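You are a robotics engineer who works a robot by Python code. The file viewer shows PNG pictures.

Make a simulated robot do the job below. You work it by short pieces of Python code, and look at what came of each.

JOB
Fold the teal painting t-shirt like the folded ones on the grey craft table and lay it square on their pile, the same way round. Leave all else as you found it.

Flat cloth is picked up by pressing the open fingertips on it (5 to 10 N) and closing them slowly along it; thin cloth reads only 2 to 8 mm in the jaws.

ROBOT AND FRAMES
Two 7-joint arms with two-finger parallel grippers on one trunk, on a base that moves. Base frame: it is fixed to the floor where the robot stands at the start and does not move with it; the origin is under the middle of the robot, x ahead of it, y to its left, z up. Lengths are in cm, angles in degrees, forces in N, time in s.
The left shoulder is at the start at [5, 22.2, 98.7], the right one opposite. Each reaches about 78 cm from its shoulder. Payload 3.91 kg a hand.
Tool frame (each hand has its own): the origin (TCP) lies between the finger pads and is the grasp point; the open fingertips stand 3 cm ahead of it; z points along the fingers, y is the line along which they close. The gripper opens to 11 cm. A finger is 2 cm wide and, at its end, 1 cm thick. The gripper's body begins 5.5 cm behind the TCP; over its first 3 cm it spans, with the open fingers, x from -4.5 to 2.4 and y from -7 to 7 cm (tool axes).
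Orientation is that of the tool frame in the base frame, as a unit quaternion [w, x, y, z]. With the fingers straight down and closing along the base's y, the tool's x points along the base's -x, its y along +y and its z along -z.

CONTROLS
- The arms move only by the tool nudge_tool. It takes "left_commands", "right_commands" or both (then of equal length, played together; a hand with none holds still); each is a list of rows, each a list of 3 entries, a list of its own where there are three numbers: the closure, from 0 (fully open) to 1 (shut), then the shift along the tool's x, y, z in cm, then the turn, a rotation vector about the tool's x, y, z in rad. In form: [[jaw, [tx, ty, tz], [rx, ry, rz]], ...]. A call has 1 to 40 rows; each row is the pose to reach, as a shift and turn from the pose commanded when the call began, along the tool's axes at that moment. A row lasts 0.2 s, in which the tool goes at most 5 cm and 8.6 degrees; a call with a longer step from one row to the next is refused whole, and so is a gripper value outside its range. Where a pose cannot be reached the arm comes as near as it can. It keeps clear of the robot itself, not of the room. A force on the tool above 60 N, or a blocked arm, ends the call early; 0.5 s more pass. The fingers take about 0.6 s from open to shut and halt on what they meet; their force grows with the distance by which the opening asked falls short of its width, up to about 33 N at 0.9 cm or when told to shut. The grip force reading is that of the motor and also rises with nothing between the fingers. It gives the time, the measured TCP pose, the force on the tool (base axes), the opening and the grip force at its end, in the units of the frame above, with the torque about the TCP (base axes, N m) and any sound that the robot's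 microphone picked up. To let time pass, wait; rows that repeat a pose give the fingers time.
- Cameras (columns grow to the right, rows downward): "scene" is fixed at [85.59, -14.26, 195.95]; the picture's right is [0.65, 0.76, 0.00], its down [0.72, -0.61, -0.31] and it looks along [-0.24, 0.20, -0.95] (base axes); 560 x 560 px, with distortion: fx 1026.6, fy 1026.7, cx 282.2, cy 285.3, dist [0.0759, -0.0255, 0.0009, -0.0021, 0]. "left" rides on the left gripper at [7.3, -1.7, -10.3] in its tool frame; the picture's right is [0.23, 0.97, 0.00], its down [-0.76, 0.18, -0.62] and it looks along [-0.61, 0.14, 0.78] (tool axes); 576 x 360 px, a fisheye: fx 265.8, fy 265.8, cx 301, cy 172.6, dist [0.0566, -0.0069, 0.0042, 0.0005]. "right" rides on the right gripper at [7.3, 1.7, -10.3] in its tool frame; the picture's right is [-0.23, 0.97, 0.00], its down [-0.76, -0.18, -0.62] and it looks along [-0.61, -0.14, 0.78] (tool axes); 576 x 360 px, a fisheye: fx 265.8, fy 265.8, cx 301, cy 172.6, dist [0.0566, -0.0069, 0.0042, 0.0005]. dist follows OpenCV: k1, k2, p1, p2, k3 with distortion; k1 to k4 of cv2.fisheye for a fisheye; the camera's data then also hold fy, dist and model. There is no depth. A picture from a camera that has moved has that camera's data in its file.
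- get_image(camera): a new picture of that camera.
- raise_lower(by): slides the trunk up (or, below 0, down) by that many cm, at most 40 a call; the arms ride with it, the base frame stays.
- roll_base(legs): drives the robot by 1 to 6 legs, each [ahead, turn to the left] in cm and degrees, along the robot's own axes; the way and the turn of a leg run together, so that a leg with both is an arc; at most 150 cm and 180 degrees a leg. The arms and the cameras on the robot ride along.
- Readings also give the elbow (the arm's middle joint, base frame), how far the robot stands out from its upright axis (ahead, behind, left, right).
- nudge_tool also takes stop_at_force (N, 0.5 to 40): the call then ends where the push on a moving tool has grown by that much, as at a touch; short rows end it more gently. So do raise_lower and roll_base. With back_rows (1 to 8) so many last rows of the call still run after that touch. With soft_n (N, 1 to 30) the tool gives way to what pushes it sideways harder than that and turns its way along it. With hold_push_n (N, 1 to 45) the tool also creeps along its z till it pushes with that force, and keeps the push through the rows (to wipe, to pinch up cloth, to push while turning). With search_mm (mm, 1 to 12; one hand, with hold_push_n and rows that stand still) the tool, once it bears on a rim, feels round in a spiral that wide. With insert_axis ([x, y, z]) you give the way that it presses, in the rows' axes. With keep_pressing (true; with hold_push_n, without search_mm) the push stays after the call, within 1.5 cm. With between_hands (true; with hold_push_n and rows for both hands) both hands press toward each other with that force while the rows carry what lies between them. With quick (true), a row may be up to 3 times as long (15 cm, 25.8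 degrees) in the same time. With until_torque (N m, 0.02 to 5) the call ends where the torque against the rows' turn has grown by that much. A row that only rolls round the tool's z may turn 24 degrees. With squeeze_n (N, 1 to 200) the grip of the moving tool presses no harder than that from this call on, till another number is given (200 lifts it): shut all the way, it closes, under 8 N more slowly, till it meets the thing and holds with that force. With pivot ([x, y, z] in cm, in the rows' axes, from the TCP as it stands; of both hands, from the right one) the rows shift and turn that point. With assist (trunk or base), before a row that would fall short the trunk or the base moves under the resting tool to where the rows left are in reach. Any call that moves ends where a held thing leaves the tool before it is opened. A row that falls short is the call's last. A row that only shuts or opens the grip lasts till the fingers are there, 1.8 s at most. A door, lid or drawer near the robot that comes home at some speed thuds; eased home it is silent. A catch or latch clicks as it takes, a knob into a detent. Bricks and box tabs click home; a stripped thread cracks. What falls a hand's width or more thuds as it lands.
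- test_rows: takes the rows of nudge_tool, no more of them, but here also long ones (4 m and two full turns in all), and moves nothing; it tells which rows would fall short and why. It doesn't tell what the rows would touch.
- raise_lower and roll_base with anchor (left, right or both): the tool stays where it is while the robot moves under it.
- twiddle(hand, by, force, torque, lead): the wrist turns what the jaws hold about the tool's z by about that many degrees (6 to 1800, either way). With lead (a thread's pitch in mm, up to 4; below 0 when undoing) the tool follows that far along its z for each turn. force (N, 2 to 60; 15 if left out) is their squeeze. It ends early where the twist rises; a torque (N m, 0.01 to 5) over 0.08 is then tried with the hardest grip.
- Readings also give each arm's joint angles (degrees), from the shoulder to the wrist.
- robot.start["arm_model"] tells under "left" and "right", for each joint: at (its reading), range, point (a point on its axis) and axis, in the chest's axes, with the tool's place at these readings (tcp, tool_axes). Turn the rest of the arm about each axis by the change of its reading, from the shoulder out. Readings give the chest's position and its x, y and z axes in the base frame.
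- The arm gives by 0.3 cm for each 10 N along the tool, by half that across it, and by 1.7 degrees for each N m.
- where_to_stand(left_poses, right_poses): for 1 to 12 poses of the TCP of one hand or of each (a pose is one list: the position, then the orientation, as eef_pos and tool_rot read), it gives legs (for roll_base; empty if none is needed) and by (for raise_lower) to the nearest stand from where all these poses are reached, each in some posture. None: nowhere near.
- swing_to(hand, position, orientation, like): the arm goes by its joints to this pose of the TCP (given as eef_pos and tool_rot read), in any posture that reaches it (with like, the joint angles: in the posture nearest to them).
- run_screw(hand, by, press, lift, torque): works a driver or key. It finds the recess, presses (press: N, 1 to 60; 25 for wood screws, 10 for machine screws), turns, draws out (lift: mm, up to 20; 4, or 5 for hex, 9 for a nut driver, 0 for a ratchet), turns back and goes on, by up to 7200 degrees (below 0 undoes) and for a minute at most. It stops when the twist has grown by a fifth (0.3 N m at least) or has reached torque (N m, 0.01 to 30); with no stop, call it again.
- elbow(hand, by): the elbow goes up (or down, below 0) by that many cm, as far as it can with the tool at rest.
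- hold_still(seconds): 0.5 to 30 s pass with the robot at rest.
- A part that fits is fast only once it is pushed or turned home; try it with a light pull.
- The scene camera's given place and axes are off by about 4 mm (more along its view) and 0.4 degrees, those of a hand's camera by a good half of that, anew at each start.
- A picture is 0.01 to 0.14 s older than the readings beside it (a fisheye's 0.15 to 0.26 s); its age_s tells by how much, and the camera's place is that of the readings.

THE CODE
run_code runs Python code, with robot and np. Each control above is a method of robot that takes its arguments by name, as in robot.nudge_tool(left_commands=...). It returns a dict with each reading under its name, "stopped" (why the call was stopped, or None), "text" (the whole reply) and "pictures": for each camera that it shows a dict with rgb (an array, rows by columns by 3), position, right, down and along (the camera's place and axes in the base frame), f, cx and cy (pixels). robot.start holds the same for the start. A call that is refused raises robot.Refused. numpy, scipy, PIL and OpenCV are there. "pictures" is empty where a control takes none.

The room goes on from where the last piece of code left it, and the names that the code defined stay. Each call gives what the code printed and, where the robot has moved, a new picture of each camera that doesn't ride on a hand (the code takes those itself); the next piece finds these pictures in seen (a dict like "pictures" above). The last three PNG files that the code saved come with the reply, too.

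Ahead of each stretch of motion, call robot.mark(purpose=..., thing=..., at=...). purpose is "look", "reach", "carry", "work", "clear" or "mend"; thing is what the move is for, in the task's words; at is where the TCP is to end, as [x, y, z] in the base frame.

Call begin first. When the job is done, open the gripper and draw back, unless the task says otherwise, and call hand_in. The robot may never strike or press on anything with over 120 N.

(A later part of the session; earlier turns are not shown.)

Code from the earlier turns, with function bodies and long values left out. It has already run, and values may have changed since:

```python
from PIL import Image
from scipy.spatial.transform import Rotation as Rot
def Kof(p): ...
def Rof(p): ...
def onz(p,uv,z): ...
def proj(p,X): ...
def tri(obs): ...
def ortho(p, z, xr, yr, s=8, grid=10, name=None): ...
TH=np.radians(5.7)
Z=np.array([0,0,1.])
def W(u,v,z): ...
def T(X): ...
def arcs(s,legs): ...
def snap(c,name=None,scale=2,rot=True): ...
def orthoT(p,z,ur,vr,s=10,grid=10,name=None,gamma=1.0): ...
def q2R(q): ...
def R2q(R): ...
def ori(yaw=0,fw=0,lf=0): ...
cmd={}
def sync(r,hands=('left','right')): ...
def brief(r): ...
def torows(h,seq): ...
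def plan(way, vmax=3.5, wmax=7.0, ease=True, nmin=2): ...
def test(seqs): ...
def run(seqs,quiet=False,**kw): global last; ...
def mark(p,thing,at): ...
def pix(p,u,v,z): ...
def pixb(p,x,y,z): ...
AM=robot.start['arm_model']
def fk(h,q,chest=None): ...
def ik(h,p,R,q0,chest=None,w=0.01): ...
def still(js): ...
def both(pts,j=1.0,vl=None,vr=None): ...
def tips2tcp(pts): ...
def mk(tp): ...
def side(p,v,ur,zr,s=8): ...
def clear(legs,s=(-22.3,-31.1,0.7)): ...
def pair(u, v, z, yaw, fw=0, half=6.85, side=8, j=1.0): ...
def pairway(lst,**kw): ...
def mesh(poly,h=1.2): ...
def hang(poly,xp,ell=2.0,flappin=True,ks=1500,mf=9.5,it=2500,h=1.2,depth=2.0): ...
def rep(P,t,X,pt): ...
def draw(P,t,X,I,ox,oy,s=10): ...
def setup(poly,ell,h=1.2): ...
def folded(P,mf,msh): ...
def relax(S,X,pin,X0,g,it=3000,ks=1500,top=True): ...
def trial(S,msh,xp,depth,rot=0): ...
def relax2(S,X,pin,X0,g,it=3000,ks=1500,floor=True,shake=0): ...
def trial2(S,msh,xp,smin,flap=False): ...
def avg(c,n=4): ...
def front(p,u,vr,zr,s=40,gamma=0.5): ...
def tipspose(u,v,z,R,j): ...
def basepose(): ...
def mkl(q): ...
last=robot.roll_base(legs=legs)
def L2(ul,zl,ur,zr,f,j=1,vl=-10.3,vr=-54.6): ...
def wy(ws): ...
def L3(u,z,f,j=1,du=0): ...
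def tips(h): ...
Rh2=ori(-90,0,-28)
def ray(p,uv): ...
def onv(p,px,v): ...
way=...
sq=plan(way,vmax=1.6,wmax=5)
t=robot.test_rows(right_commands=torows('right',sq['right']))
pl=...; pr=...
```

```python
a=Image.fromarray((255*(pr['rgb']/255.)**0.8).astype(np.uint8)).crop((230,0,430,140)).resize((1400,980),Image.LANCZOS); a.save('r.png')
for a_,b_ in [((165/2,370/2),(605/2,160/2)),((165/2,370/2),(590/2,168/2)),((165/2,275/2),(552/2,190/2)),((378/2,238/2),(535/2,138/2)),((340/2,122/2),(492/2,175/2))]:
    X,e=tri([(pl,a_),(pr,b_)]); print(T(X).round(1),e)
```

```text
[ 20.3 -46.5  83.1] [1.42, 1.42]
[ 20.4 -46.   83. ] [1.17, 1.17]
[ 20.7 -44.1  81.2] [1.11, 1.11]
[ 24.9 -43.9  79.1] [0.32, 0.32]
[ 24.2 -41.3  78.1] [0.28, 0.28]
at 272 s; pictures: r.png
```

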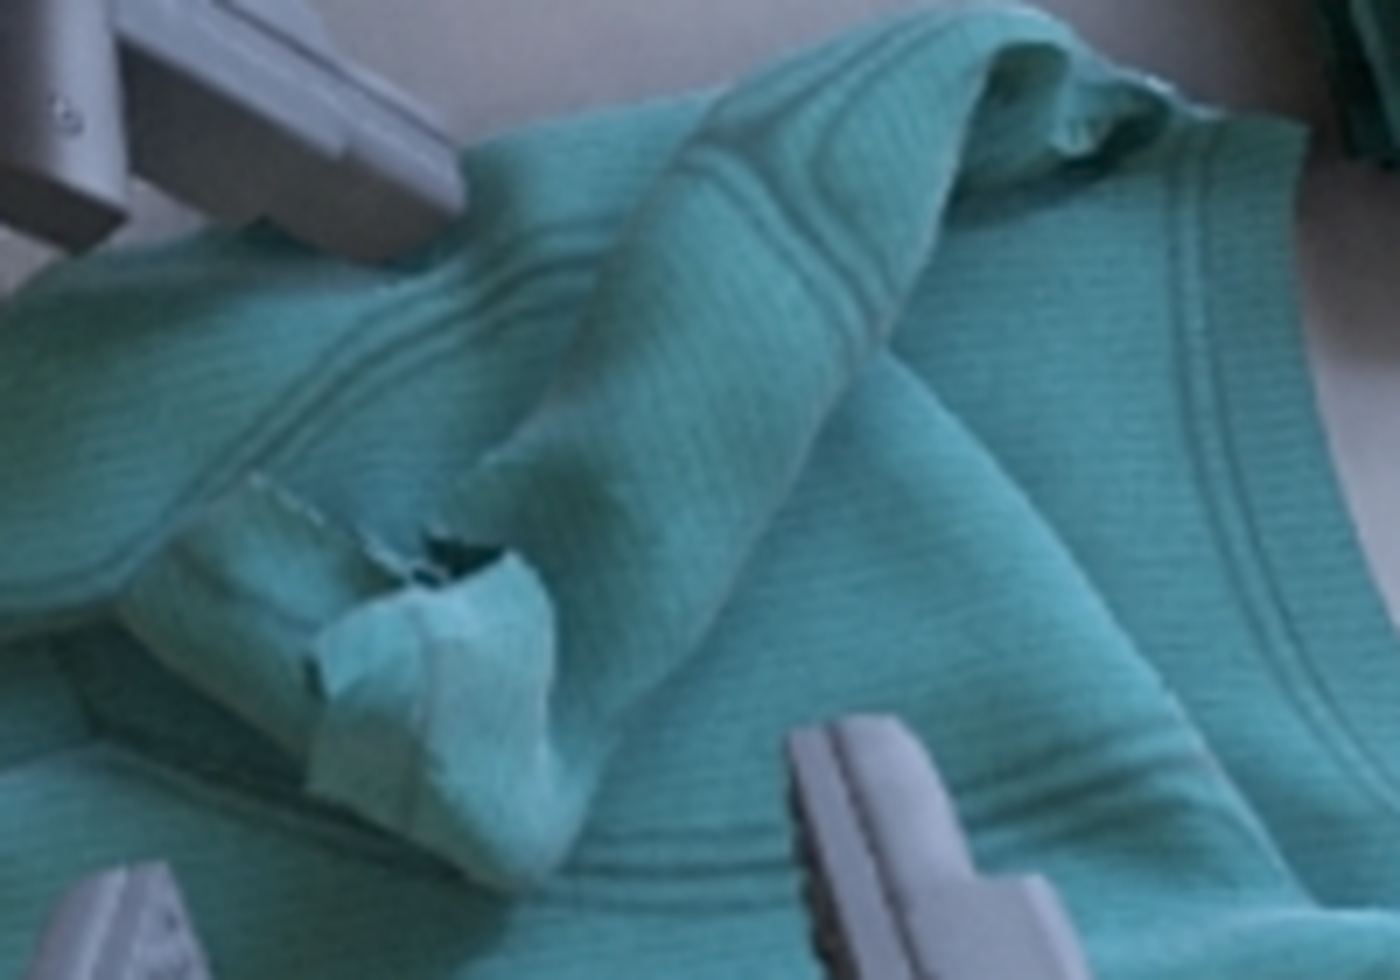

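```python
mark('work','far sleeve of the teal t-shirt (stroke flat)',tipspose(15,-46,78.1,ori(180,48),0.9)[0])
J=0.88
way={'right':[tipspose(23.5,-45.9,85.5,ori(180,52),J),tipspose(25.8,-45.5,82,ori(180,54),J),tipspose(25.0,-45.5,79.2,ori(180,52),J),tipspose(21.5,-45.7,78.2,ori(180,48),J),tipspose(15.5,-46.2,78.1,ori(180,44),J),tipspose(14.5,-46.8,81,ori(180,42),J),tipspose(17,-48,87,ori(180,40),0.6)]}
sq=plan(way,vmax=1.9,wmax=5)
print(len(sq['right']))
t=robot.test_rows(right_commands=torows('right',sq['right'])); print(t['text'][:600])
```

```text
20
every row is in reach
at 272 s; pictures: scene
```

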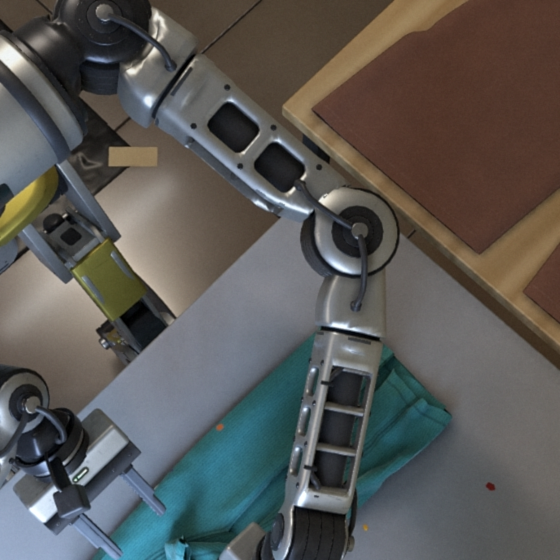

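```python
way={'right':[tipspose(22.0,-48.6,85.3,ori(180,52),J),tipspose(25.5,-47.6,82,ori(180,55),J),tipspose(25.0,-45.7,79.2,ori(180,54),J),tipspose(21.5,-45.7,78.2,ori(180,50),J),tipspose(15.5,-46.2,78.1,ori(180,44),J),tipspose(14.5,-46.8,81,ori(180,42),J),tipspose(17,-48,87,ori(180,40),0.6)]}
sq=plan(way,vmax=1.9,wmax=5)
t=robot.test_rows(right_commands=torows('right',sq['right'])); print(t['text'][:600])
if 'every row' in t['text']:
    r=run(sq)
    print(tips('left'),tips('right'))
    pr=avg('right'); Image.fromarray(pr['rgb']).resize((1152,720),Image.LANCZOS).save('r.png'); orthoT(pr,77,(10,42),(-70,-8),s=18,grid=5,name='or.png',gamma=0.8)
    pl=avg('left'); Image.fromarray((255*(pl['rgb']/255.)**0.7).astype(np.uint8)).resize((1152,720),Image.LANCZOS).save('l.png')
```

```text
every row is in reach
t 276.2 stopped None
left uvz [ 30.23 -44.73  79.58] F [-0.6, 3.3, 5.7] w 0.0 g 25.3 q [75.2, 13.3, -95.6, 67.2, 98.2, -53.7, -40.5] elb [ 14. -13. 104.]
right uvz [ 15.02 -47.95  89.38] F [-1.4, 2.7, -4.1] w 4.39 g 0.1 q [80.9, 30.4, -100.6, 138.2, 35.2, -97.7, -74.1] elb [ 10. -76. 107.]
  > right joints allow a turn about the tool's z of: [260.0, -150.0]
[ 30.22 -46.14  76.93] [ 16.95 -47.94  87.08]
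at 276 s; pictures: scene, r.png, or.png, l.png
```

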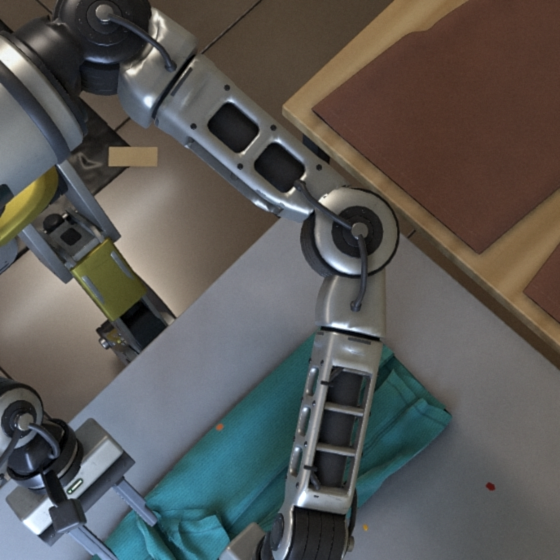

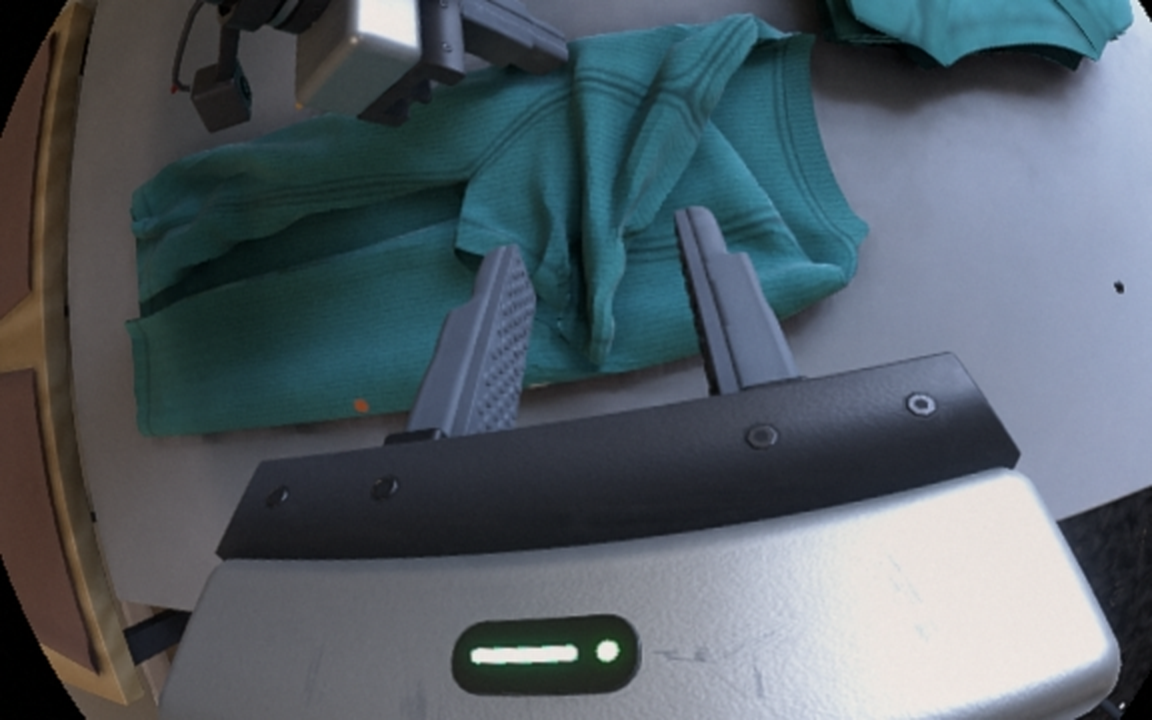

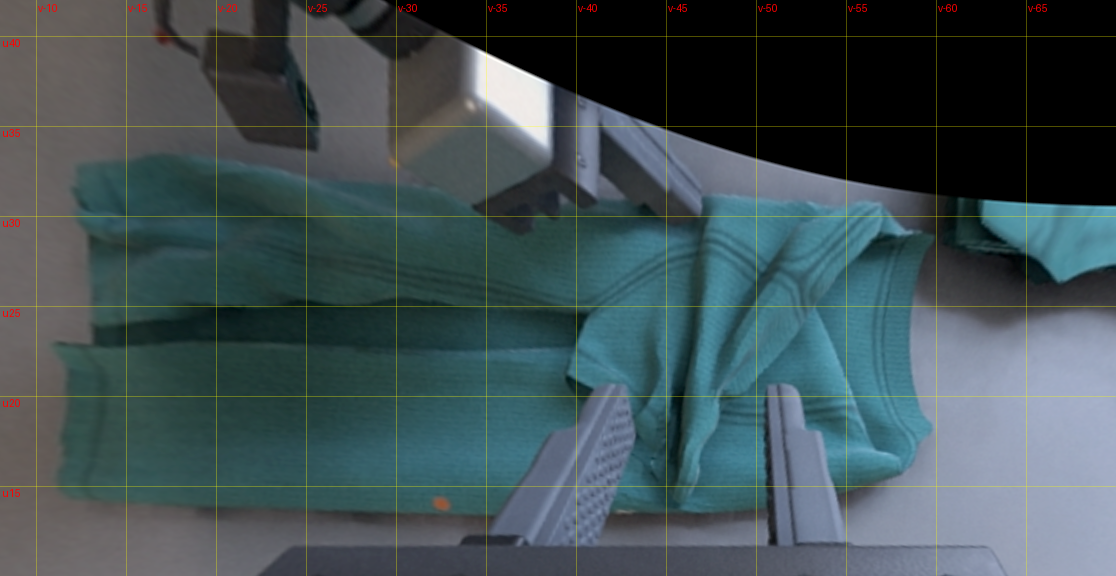

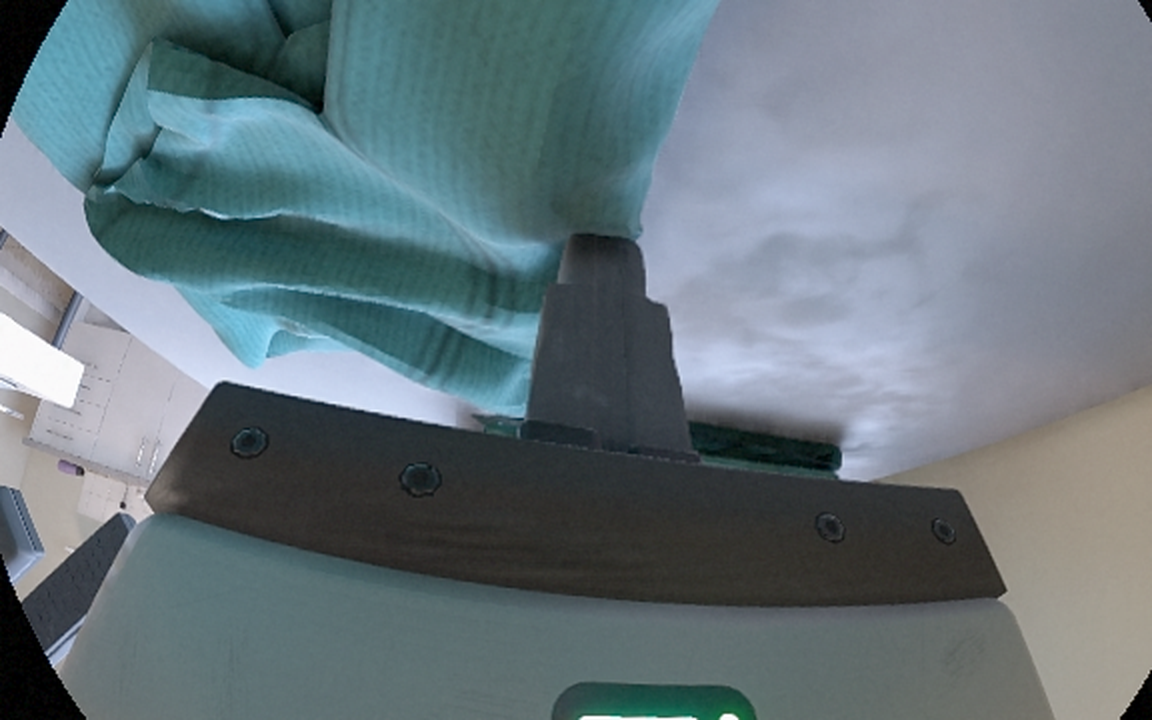

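```python
print(basepose())
print([k for k in last.keys() if 'picture' not in k])
print(last['text'][-900:])
```

```text
(np.float64(-20.559150174798784), np.float64(-39.342597068445684), np.float64(-1.8295174451729135))
['stopped', 'text', 't', 'left_eef_pos', 'left_tool_rot', 'left_ft_force', 'left_still pressing with', 'left_torque', 'left_gripper_width', 'left_grasp_force', 'left_joint angles', 'left_elbow', 'right_eef_pos', 'right_tool_rot', 'right_ft_force', 'right_torque', 'right_gripper_width', 'right_grasp_force', 'right_joint angles', 'right_elbow', "right joints allow a turn about the tool's z of", 'trunk travel left (down, up)', 'robot x, y, heading', 'stands out', 'chest position', 'chest axes']
ol_rot: [0.179, 0.652, 0.718, -0.163]
left_ft_force: [-0.6, 3.3, 5.7]
left_still pressing with: 7
left_torque: [-0.52, -0.05, -0.04]
left_gripper_width: 0.0
left_grasp_force: 25.3
left_joint angles: [75.2, 13.3, -95.6, 67.2, 98.2, -53.7, -40.5]
left_elbow: [62.9, 13.9, 103.5]
right_eef_pos: [67.61, -20.42, 89.38]
right_tool_rot: [-0.018, 0.939, 0.048, 0.341]
right_ft_force: [-1.4, 2.7, -4.1]
right_torque: [-0.57, -0.65, -0.26]
right_gripper_width: 4.39
right_grasp_force: 0.1
right_joint angles: [80.9, 30.4, -100.6, 138.2, 35.2, -97.7, -74.1]
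right_elbow: [65.0, -48.8, 106.6]
right joints allow a turn about the tool's z of: [260.0, -150.0]
trunk travel left (down, up): [-35.4, 12.9]
robot x, y, heading: [31.26, -15.36, 3.9]
stands out: [56.0, 29.0, 34.0, 42.0]
chest position: [31.35, -15.39, 111.18]
chest axes: [[0.9977, 0.0675, 0.0004], [-0.0675, 0.9977, -0.0002], [-0.0004, 0.0001, 1.0]]
at 276 s; pictures: none, as the robot has not moved
```

```python
def chestp(u,v,h,z=111.18): return (W(u,v,z),Rot.from_rotvec(Z*(np.radians(h)+TH)))
qL=np.array(last['left_joint angles']); qR=np.array(last['right_joint angles'])
def wd(ch,P):
    out=[]
    for h,q in (('left',qL),('right',qR)):
        tcp,R,pts=fk(h,q,ch); sh=pts[1]; off=R.inv().apply(pts[5]-tcp)
        wr=P[h][0]+P[h][1].apply(off); out.append(round(float(np.linalg.norm(wr-sh)),1))
    return out
tcp,R,pts=fk('left',qL); print(R.inv().apply(pts[5]-tcp),T(pts[1]))
poses={'hem':pair(23.3,-14,76.4,-90,0),'hem-15':pair(23.3,-11,77,-90,-15),'apex':pair(23.3,-32,97,-90,-15),'lay0':pair(23,-52,78,-90,0),'lay-30':pair(23,-52,78,-90,-30),'pinch':pair(23,-53.5,76.8,-90,0,half=7.3),
 'hangP':pair(49,-70.9,103,0,30,half=7.3),'hangP50':pair(49,-70.9,103,0,50,half=7.3),'endP':pair(28,-70.9,81.5,0,70,half=7.3)}
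for b in [(-20.5,-39.4,-1.8),(-20.5,-39.4,4),(-20.5,-39.4,-22),(-20.5,-39.4,-30),(-18,-45,-22),(-20,-50,-15),(-20,-55,-10)]:
    print(b,{k:wd(chestp(*b),P) for k,P in poses.items()},clear([[0,0.01]],b)[0])
```

```text
[-7.24015758e-03 -1.09653101e-03 -1.90000016e+01] [-14.85231023 -17.2935523  111.17835039]
(-20.5, -39.4, -1.8) {'hem': [49.8, 57.7], 'hem-15': [49.8, 55.5], 'apex': [52.6, 38.8], 'lay0': [60.1, 32.9], 'lay-30': [67.5, 32.6], 'pinch': [61.5, 32.5], 'hangP': [69.1, 58.7], 'hangP50': [64.2, 52.6], 'endP': [53.5, 37.9]} [12.3 11.5 24.7]
(-20.5, -39.4, 4) {'hem': [52.0, 56.1], 'hem-15': [52.0, 53.9], 'apex': [54.8, 36.8], 'lay0': [62.1, 30.8], 'lay-30': [69.4, 30.6], 'pinch': [63.6, 30.4], 'hangP': [71.2, 56.8], 'hangP50': [66.2, 50.8], 'endP': [54.8, 36.8]} [12.5 11.5 24.3]
(-20.5, -39.4, -22) {'hem': [43.3, 62.2], 'hem-15': [43.0, 60.3], 'apex': [44.7, 45.2], 'lay0': [52.4, 40.2], 'lay-30': [60.2, 39.9], 'pinch': [53.9, 39.8], 'hangP': [61.5, 66.1], 'hangP50': [56.7, 60.0], 'endP': [48.1, 43.3]} [11.2  7.6 22.5]
(-20.5, -39.4, -30) {'hem': [41.3, 63.6], 'hem-15': [40.9, 61.7], 'apex': [41.7, 47.5], 'lay0': [49.3, 42.9], 'lay-30': [57.1, 42.9], 'pinch': [50.8, 42.5], 'hangP': [58.4, 69.2], 'hangP50': [53.5, 63.2], 'endP': [45.7, 45.9]} [13.   5.9 20.9]
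(-18, -45, -22) {'hem': [42.2, 65.3], 'hem-15': [41.6, 63.1], 'apex': [40.5, 46.6], 'lay0': [47.2, 39.7], 'lay-30': [54.6, 37.9], 'pinch': [48.7, 39.1], 'hangP': [56.1, 62.3], 'hangP50': [51.0, 56.0], 'endP': [42.7, 39.2]} [16.4  5.1 26.4]
(-20, -50, -15) {'hem': [47.3, 69.3], 'hem-15': [46.5, 67.1], 'apex': [43.9, 49.6], 'lay0': [49.1, 41.4], 'lay-30': [55.6, 38.2], 'pinch': [50.5, 40.7], 'hangP': [57.6, 60.6], 'hangP50': [52.1, 54.2], 'endP': [41.5, 37.1]} [19.8  8.8 33.2]
(-20, -55, -10) {'hem': [50.4, 72.6], 'hem-15': [49.5, 70.4], 'apex': [45.1, 52.0], 'lay0': [49.0, 42.6], 'lay-30': [54.7, 38.1], 'pinch': [50.3, 41.8], 'hangP': [57.0, 58.1], 'hangP50': [51.3, 51.7], 'endP': [39.4, 34.7]} [15.8 10.2 38.9]
at 276 s; pictures: none, as the robot has not moved
```

```python
JH=1-4.0/11
Ph=pair(23.3,-15.5,83,-90,-6,j=JH)
mark('reach','hem of the teal t-shirt',Ph['left'][0])
Pm=pair(23.3,-24,87,-90,-6,half=8,j=JH)
way={'left':[tipspose(30.6,-43.5,81.5,ori(-90,0,-27),1),tipspose(31.5,-30,87,ori(-125,0,-10),0.8),tipspose(31.5,-20,86.5,ori(-165,-4,3),JH),Ph['left']],
     'right':[tipspose(16.5,-48,88,ori(170,38),JH),tipspose(15,-42,89,ori(105,24,5),JH),tipspose(15.5,-27,87.5,ori(40,12,8),JH),Ph['right']]}
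sq=plan(way,vmax=4,wmax=7.8)
print(len(sq['left']))
t=robot.test_rows(left_commands=torows('left',sq['left']),right_commands=torows('right',sq['right'])); print(t['text'][:900])
Pd=pair(23.3,-14,76.2,-90,-6,j=JH)
t=robot.test_rows(left_commands=torows('left',sq['left']+[Pd['left']]),right_commands=torows('right',sq['right']+[Pd['right']])); print(t['text'][:900])
```

```text
26
right hand would fall short: row 25, 26 (row 25: joint 2 at its end (1 is at the shoulder); short by 1.6 cm and 4.0 degrees; no clear posture reaches the last pose from here; it does with the tool turned by [30.0, 2.0, 4.0] degrees about the base axes; with assist the robot looks for a place from which the rows are in reach)
right hand would fall short: row 25, 26, 27 (row 25: joint 2 at its end (1 is at the shoulder); short by 1.6 cm and 4.0 degrees; no clear posture reaches the last pose from here; it does with the tool turned by [15.0, 1.0, 2.0] degrees about the base axes; with assist the robot looks for a place from which the rows are in reach)
at 276 s; pictures: scene
```

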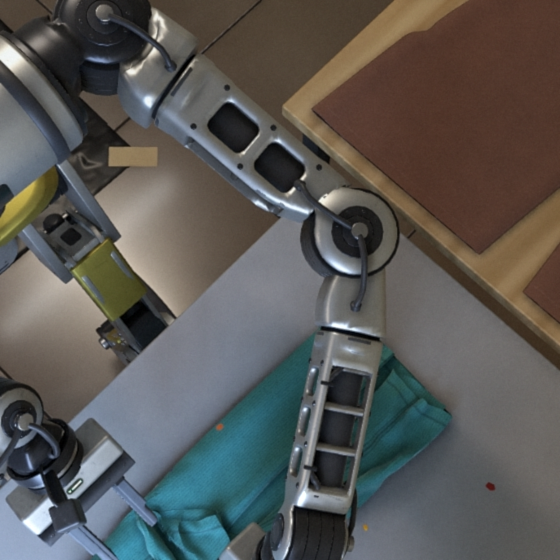

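```python
print(np.array(AM['right']['range']).tolist())
for hd in (-1.8,4,8,12,16):
    ch=chestp(-20.5,-39.4,hd); row=[]
    for nm,P in (('Ph',Ph),('Pd',pair(23.3,-14,76.2,-90,0)),('Pd6',Pd),('drag',pair(23.3,-11.5,78,-90,-15))):
        for h,q0 in (('left',[90,40,-100,70,95,-70,20]),('right',[90,-20,-90,50,90,-70,40])):
            best=min((ik(h,P[h][0],P[h][1],np.array(q0,float)+d,ch) for d in ([0]*7,[0,0,0,0,0,0,-60],[0,0,0,0,0,0,60])),key=lambda s:s[1])
            row.append((nm,h[0],round(best[1],2),int(best[0][1]),int(best[0][3])))
    print(hd,row)
def pl_(w): 
    q=w[1].as_quat(); return [float(a) for a in w[0]]+[float(q[3]),float(q[0]),float(q[1]),float(q[2])]
Ps=[Ph,Pd,pair(23.3,-11.5,78,-90,-15)]
print(robot.where_to_stand(left_poses=[pl_(P['left']) for P in Ps],right_poses=[pl_(P['right']) for P in Ps])['text'])
```

```text
[[-66.0, 170.0], [-23.0, 147.0], [-147.0, 147.0], [2.0, 144.0], [-164.0, 164.0], [-115.0, 115.0], [-172.0, 172.0]]
-1.8 [('Ph', 'l', np.float64(0.04), 38, 76), ('Ph', 'r', np.float64(2.22), -22, 67), ('Pd', 'l', np.float64(0.04), 39, 71), ('Pd', 'r', np.float64(5.28), -22, 64), ('Pd6', 'l', np.float64(0.04), 36, 71), ('Pd6', 'r', np.float64(3.57), -22, 63), ('drag', 'l', np.float64(0.04), 35, 72), ('drag', 'r', np.float64(2.9), -22, 63)]
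4 [('Ph', 'l', np.float64(0.04), 27, 68), ('Ph', 'r', np.float64(0.0), -22, 64), ('Pd', 'l', np.float64(0.05), 29, 63), ('Pd', 'r', np.float64(2.9), -22, 59), ('Pd6', 'l', np.float64(0.05), 26, 63), ('Pd6', 'r', np.float64(1.18), -22, 58), ('drag', 'l', np.float64(0.05), 25, 64), ('drag', 'r', np.float64(0.45), -22, 59)]
8 [('Ph', 'l', np.float64(0.05), 20, 62), ('Ph', 'r', np.float64(0.01), -17, 68), ('Pd', 'l', np.float64(0.06), 22, 56), ('Pd', 'r', np.float64(1.25), -22, 56), ('Pd6', 'l', np.float64(0.06), 19, 56), ('Pd6', 'r', np.float64(0.01), -22, 58), ('drag', 'l', np.float64(0.06), 18, 57), ('drag', 'r', np.float64(0.01), -20, 62)]
12 [('Ph', 'l', np.float64(0.06), 13, 55), ('Ph', 'r', np.float64(0.01), -12, 73), ('Pd', 'l', np.float64(0.08), 14, 48), ('Pd', 'r', np.float64(0.01), -22, 55), ('Pd6', 'l', np.float64(0.08), 11, 48), ('Pd6', 'r', np.float64(0.01), -17, 63), ('drag', 'l', np.float64(0.07), 11, 50), ('drag', 'r', np.float64(0.02), -14, 67)]
16 [('Ph', 'l', np.float64(0.08), 5, 46), ('Ph', 'r', np.float64(0.02), -7, 78), ('Pd', 'l', np.float64(0.11), 6, 39), ('Pd', 'r', np.float64(0.01), -17, 60), ('Pd6', 'l', np.float64(0.11), 3, 39), ('Pd6', 'r', np.float64(0.01), -12, 68), ('drag', 'l', np.float64(0.1), 3, 41), ('drag', 'r', np.float64(0.02), -9, 72)]
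legs: [[0.0, 45.0], [10.61, 0.0], [0.0, -45.0]]
by: 0.0
at 276 s; pictures: scene
```

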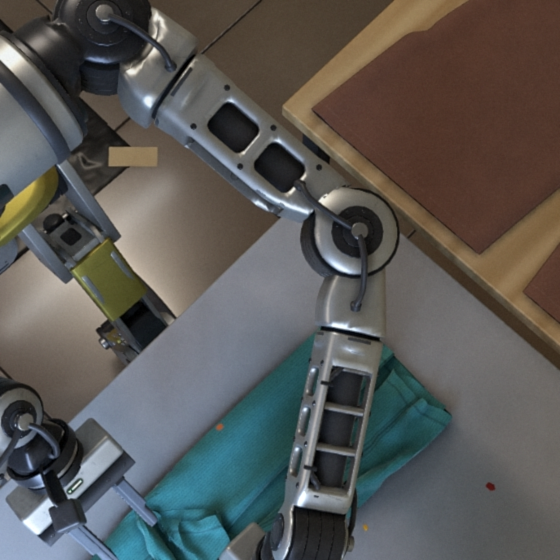

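```python
print(clear([[0,15]],basepose()))
mark('clear','fold of the teal t-shirt',tipspose(31,-39,87,ori(-105,0,-15),0.8)[0])
way={'left':[tipspose(30.6,-44.2,80.5,ori(-90,0,-27),1),tipspose(32,-38,87.5,ori(-112,0,-14),0.8)],
     'right':[tipspose(16.8,-48.3,87.5,ori(174,39),JH),tipspose(16,-50,89,ori(140,30,3),JH)]}
sq=plan(way,vmax=3,wmax=7.5)
t=robot.test_rows(left_commands=torows('left',sq['left']),right_commands=torows('right',sq['right'])); print(t['text'][:900])
if 'every row' in t['text']:
    r=run(sq); sync(r)
    pr=avg('right'); Image.fromarray(pr['rgb']).resize((1152,720),Image.LANCZOS).save('r.png'); orthoT(pr,76.8,(8,42),(-70,-8),s=18,grid=5,name='or.png',gamma=0.8)
    pl=avg('left'); Image.fromarray((255*(pl['rgb']/255.)**0.7).astype(np.uint8)).resize((1152,720),Image.LANCZOS).save('l.png')
```

```text
(array([12.3,  9.9, 24.1]), array([-20.6, -39.3,  13.2]))
every row is in reach
t 278.6 stopped None
left uvz [ 31.97 -37.32  90.17] F [-0.6, -0.7, 1.5] w 2.04 g 0.0 q [90.0, 19.4, -95.0, 73.2, 99.8, -74.0, -57.9] elb [ 14. -10. 111.]
right uvz [ 14.48 -50.05  91.62] F [1.6, 1.2, -0.6] w 4.08 g 0.1 q [73.6, 38.4, -82.2, 139.4, 49.4, -98.4, -46.0] elb [  7. -79. 104.]
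  > left joints allow a turn about the tool's z of: [110.0, -250.0]
  > right joints allow a turn about the tool's z of: [230.0, -170.0]
at 279 s; pictures: scene, r.png, or.png, l.png
```

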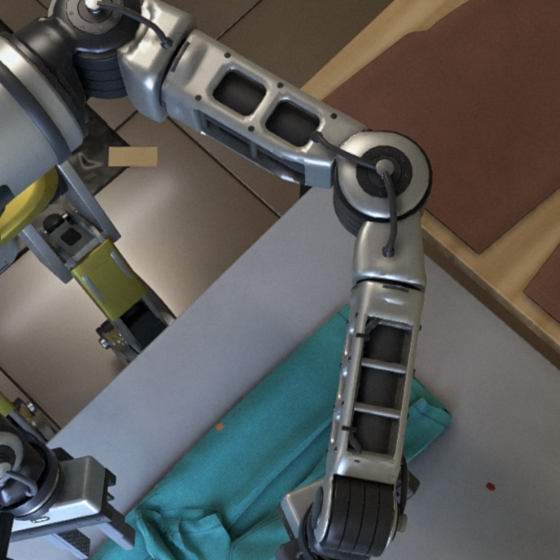

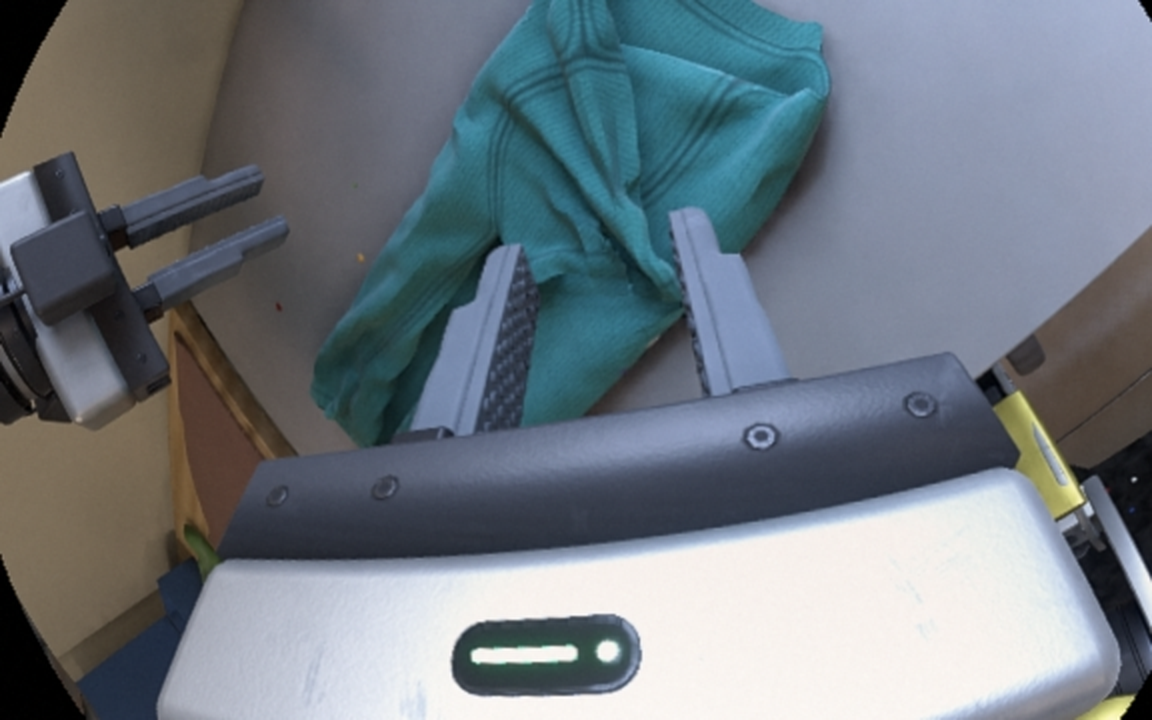

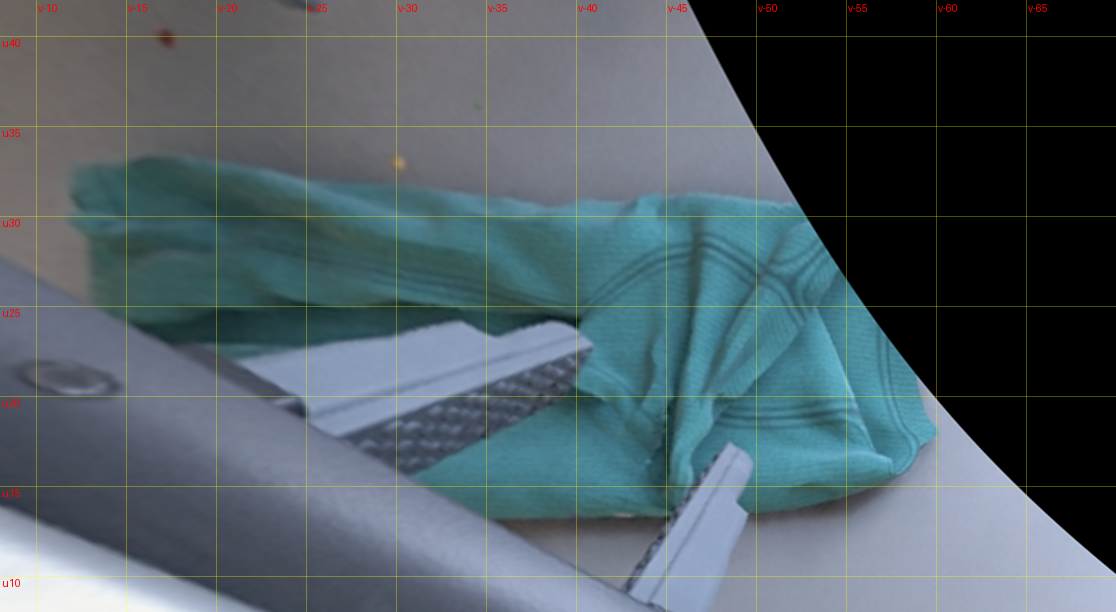

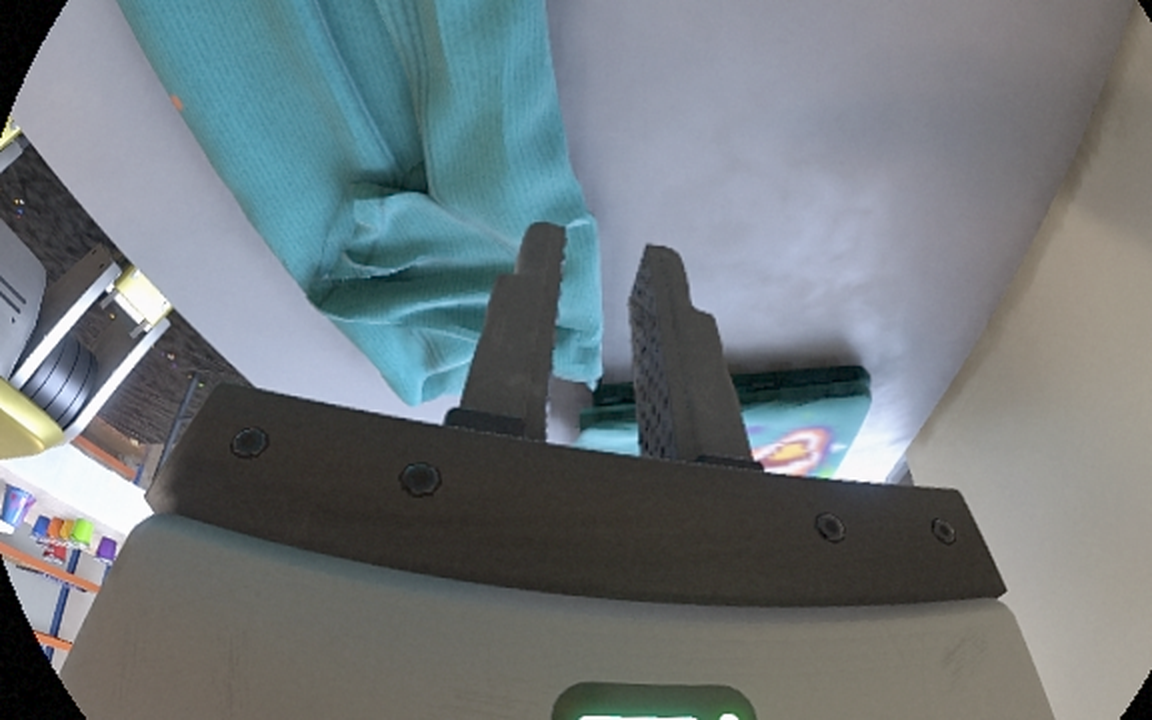

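```python
mark('reach','hem of the teal t-shirt',Ph['left'][0])
last=robot.roll_base(legs=[[0,15]]); sync(last); brief(last); print(basepose())
print(tips('left'),tips('right'))
way={'left':[tipspose(31,-19.5,86.5,ori(-140,-2,-2),JH),Ph['left']],
     'right':[tipspose(15.5,-29,88,ori(78,18,6),JH),Ph['right']]}
sq=plan(way,vmax=4,wmax=7.8)
print(len(sq['left']))
t=robot.test_rows(left_commands=torows('left',sq['left']+[Pd['left']]),right_commands=torows('right',sq['right']+[Pd['right']])); print(t['text'][:900])
if 'every row' in t['text']:
    r=run(sq)
    pr=avg('right'); pl=avg('left')
    a=orthoT(pr,76.5,(8,38),(-34,-4),s=22,grid=2,gamma=0.75); b=orthoT(pl,76.5,(8,38),(-34,-4),s=22,grid=2,gamma=0.7)
    Image.fromarray(np.hstack([np.array(b),np.array(a)])).save('o.png')
    Image.fromarray((255*(pl['rgb']/255.)**0.7).astype(np.uint8)).resize((1152,720),Image.LANCZOS).save('l.png')
    Image.fromarray((255*(pr['rgb']/255.)**0.7).astype(np.uint8)).resize((1152,720),Image.LANCZOS).save('r.png')
```

```text
t 279.9 stopped None
left uvz [ 29.71 -24.07  90.19] F [0.4, 2.3, 0.7] w 2.04 g 0.2 q [90.0, 19.6, -94.9, 73.4, 99.7, -73.9, -57.7] elb [  6.  -2. 111.]
right uvz [ 16.02 -40.82  91.64] F [0.1, 1.5, -0.5] w 4.08 g 0.0 q [73.6, 38.3, -82.2, 139.4, 49.4, -98.4, -45.9] elb [ 16. -71. 104.]
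(np.float64(-20.522327544492647), np.float64(-39.37642152553427), np.float64(12.87265266388044))
[ 29.89 -24.77  87.28] [ 17.44 -40.32  89.04]
22
every row is in reach
t 284.8 stopped None
left uvz [ 30.52 -15.78  85.95] F [-1.1, 0.9, 0.5] w 3.84 g 0.0 q [87.1, 11.9, -99.3, 53.5, 92.2, -90.1, -150.8] elb [  7.  -6. 109.]
right uvz [ 16.02 -15.74  85.92] F [0.5, 0.3, 1.0] w 4.08 g 0.1 q [66.9, -11.7, -76.4, 74.5, 54.5, -94.9, 93.4] elb [ 13. -46. 100.]
  > left joints allow a turn about the tool's z of: [20.0, -320.0]
  > right joints allow a turn about the tool's z of: [90.0, -270.0]
at 285 s; pictures: scene, o.png, l.png, r.png
```

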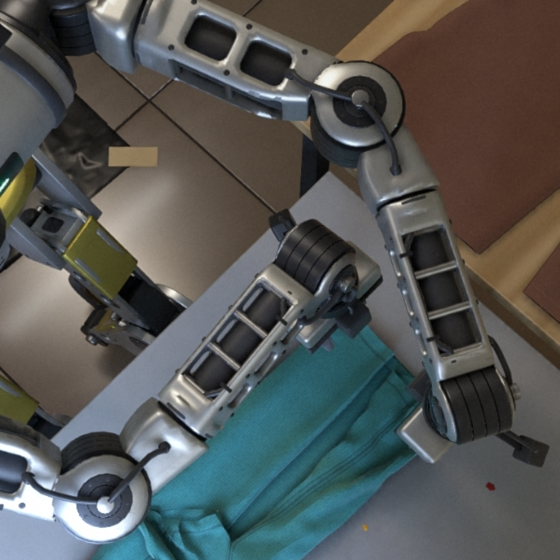

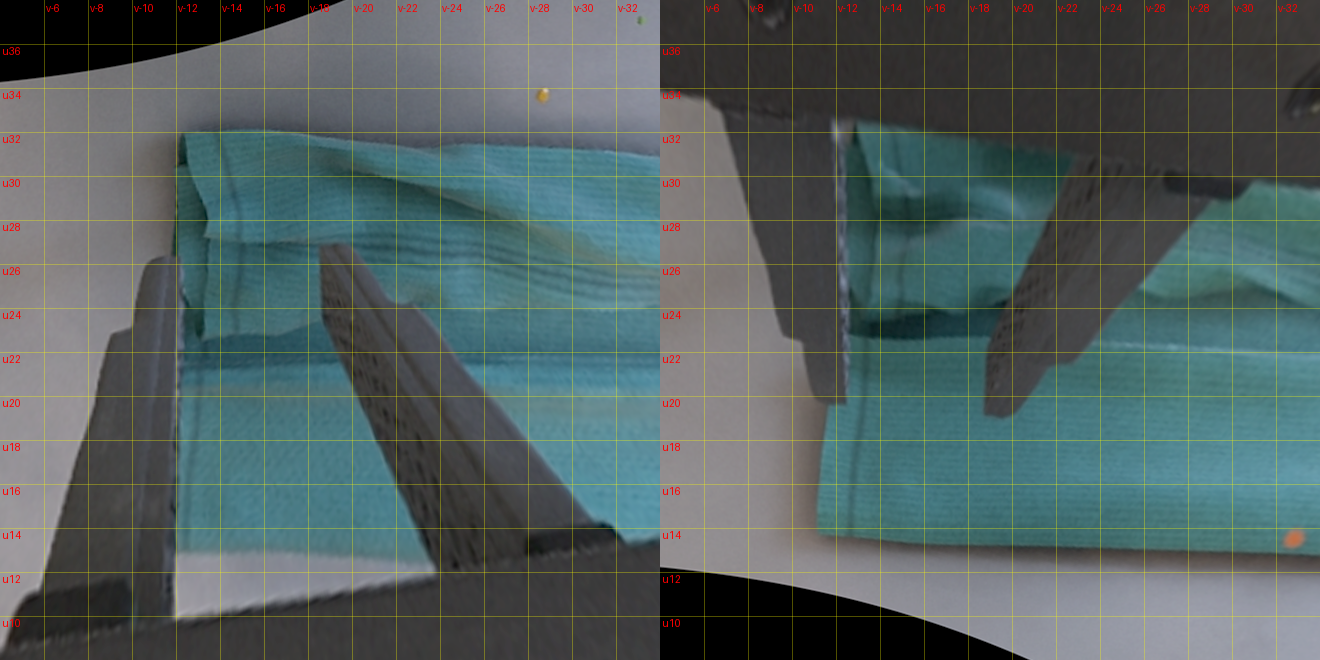

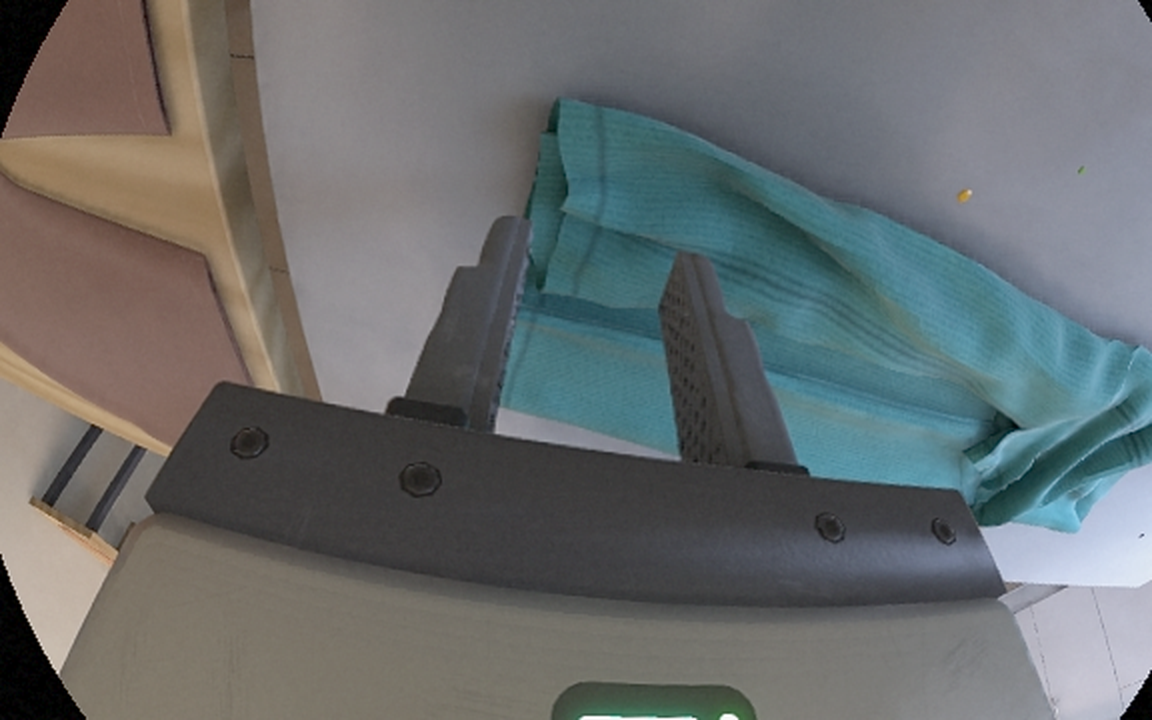

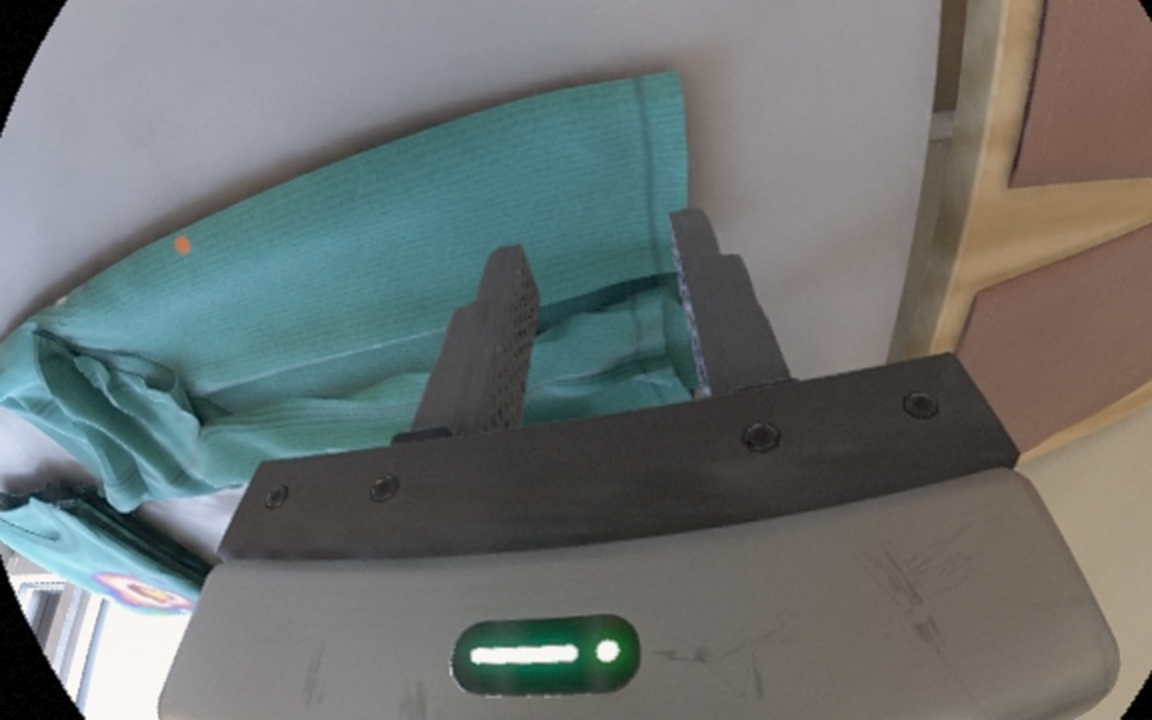

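```python
JH=1-3.6/11
RL_=pair(0,0,0,-90,0)['left'][1]; RR_=pair(0,0,0,-90,0)['right'][1]
wl=tipspose(30.0,-14.95,77.4,RL_,JH); wr=tipspose(16.1,-13.95,77.3,RR_,JH)
mark('reach','hem of the teal t-shirt',wl[0])
sq=plan({'left':[wl],'right':[wr]},vmax=2.2,wmax=6)
ex={h:[(w[0]+1.2*w[1].apply([0,0,1]),w[1],JH)] for h,w in (('left',wl),('right',wr))}
t=robot.test_rows(left_commands=torows('left',sq['left']+ex['left']),right_commands=torows('right',sq['right']+ex['right'])); print(t['text'][:900])
if 'every row' in t['text']:
    r=run(sq,quiet=True)
    r=run(still([JH]*11),hold_push_n=8,keep_pressing=True)
    print(tips('left'),tips('right'))
    pr=avg('right'); pl=avg('left')
    Image.fromarray((255*(pl['rgb']/255.)**0.7).astype(np.uint8)).resize((1152,720),Image.LANCZOS).save('l.png')
    Image.fromarray((255*(pr['rgb']/255.)**0.7).astype(np.uint8)).resize((1152,720),Image.LANCZOS).save('r.png')
```

```text
every row is in reach
t 288.8 stopped None
left uvz [ 30.26 -14.97  79.43] F [-0.6, 1.0, 7.2] w 3.54 g 0.1 q [79.7, 12.3, -99.3, 47.7, 93.3, -82.2, -157.2] elb [  7.  -6. 106.]
right uvz [ 15.8  -13.92  79.36] F [1.8, 1.6, 8.3] w 3.49 g 0.0 q [62.9, -20.0, -81.8, 56.7, 51.3, -89.4, 87.6] elb [ 10. -43.  99.]
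  > left joints allow a turn about the tool's z of: [10.0, -330.0]
  > right joints allow a turn about the tool's z of: [60.0, -260.0]
[ 29.85 -14.97  76.46] [ 16.21 -13.9   76.39]
at 289 s; pictures: scene, l.png, r.png
```

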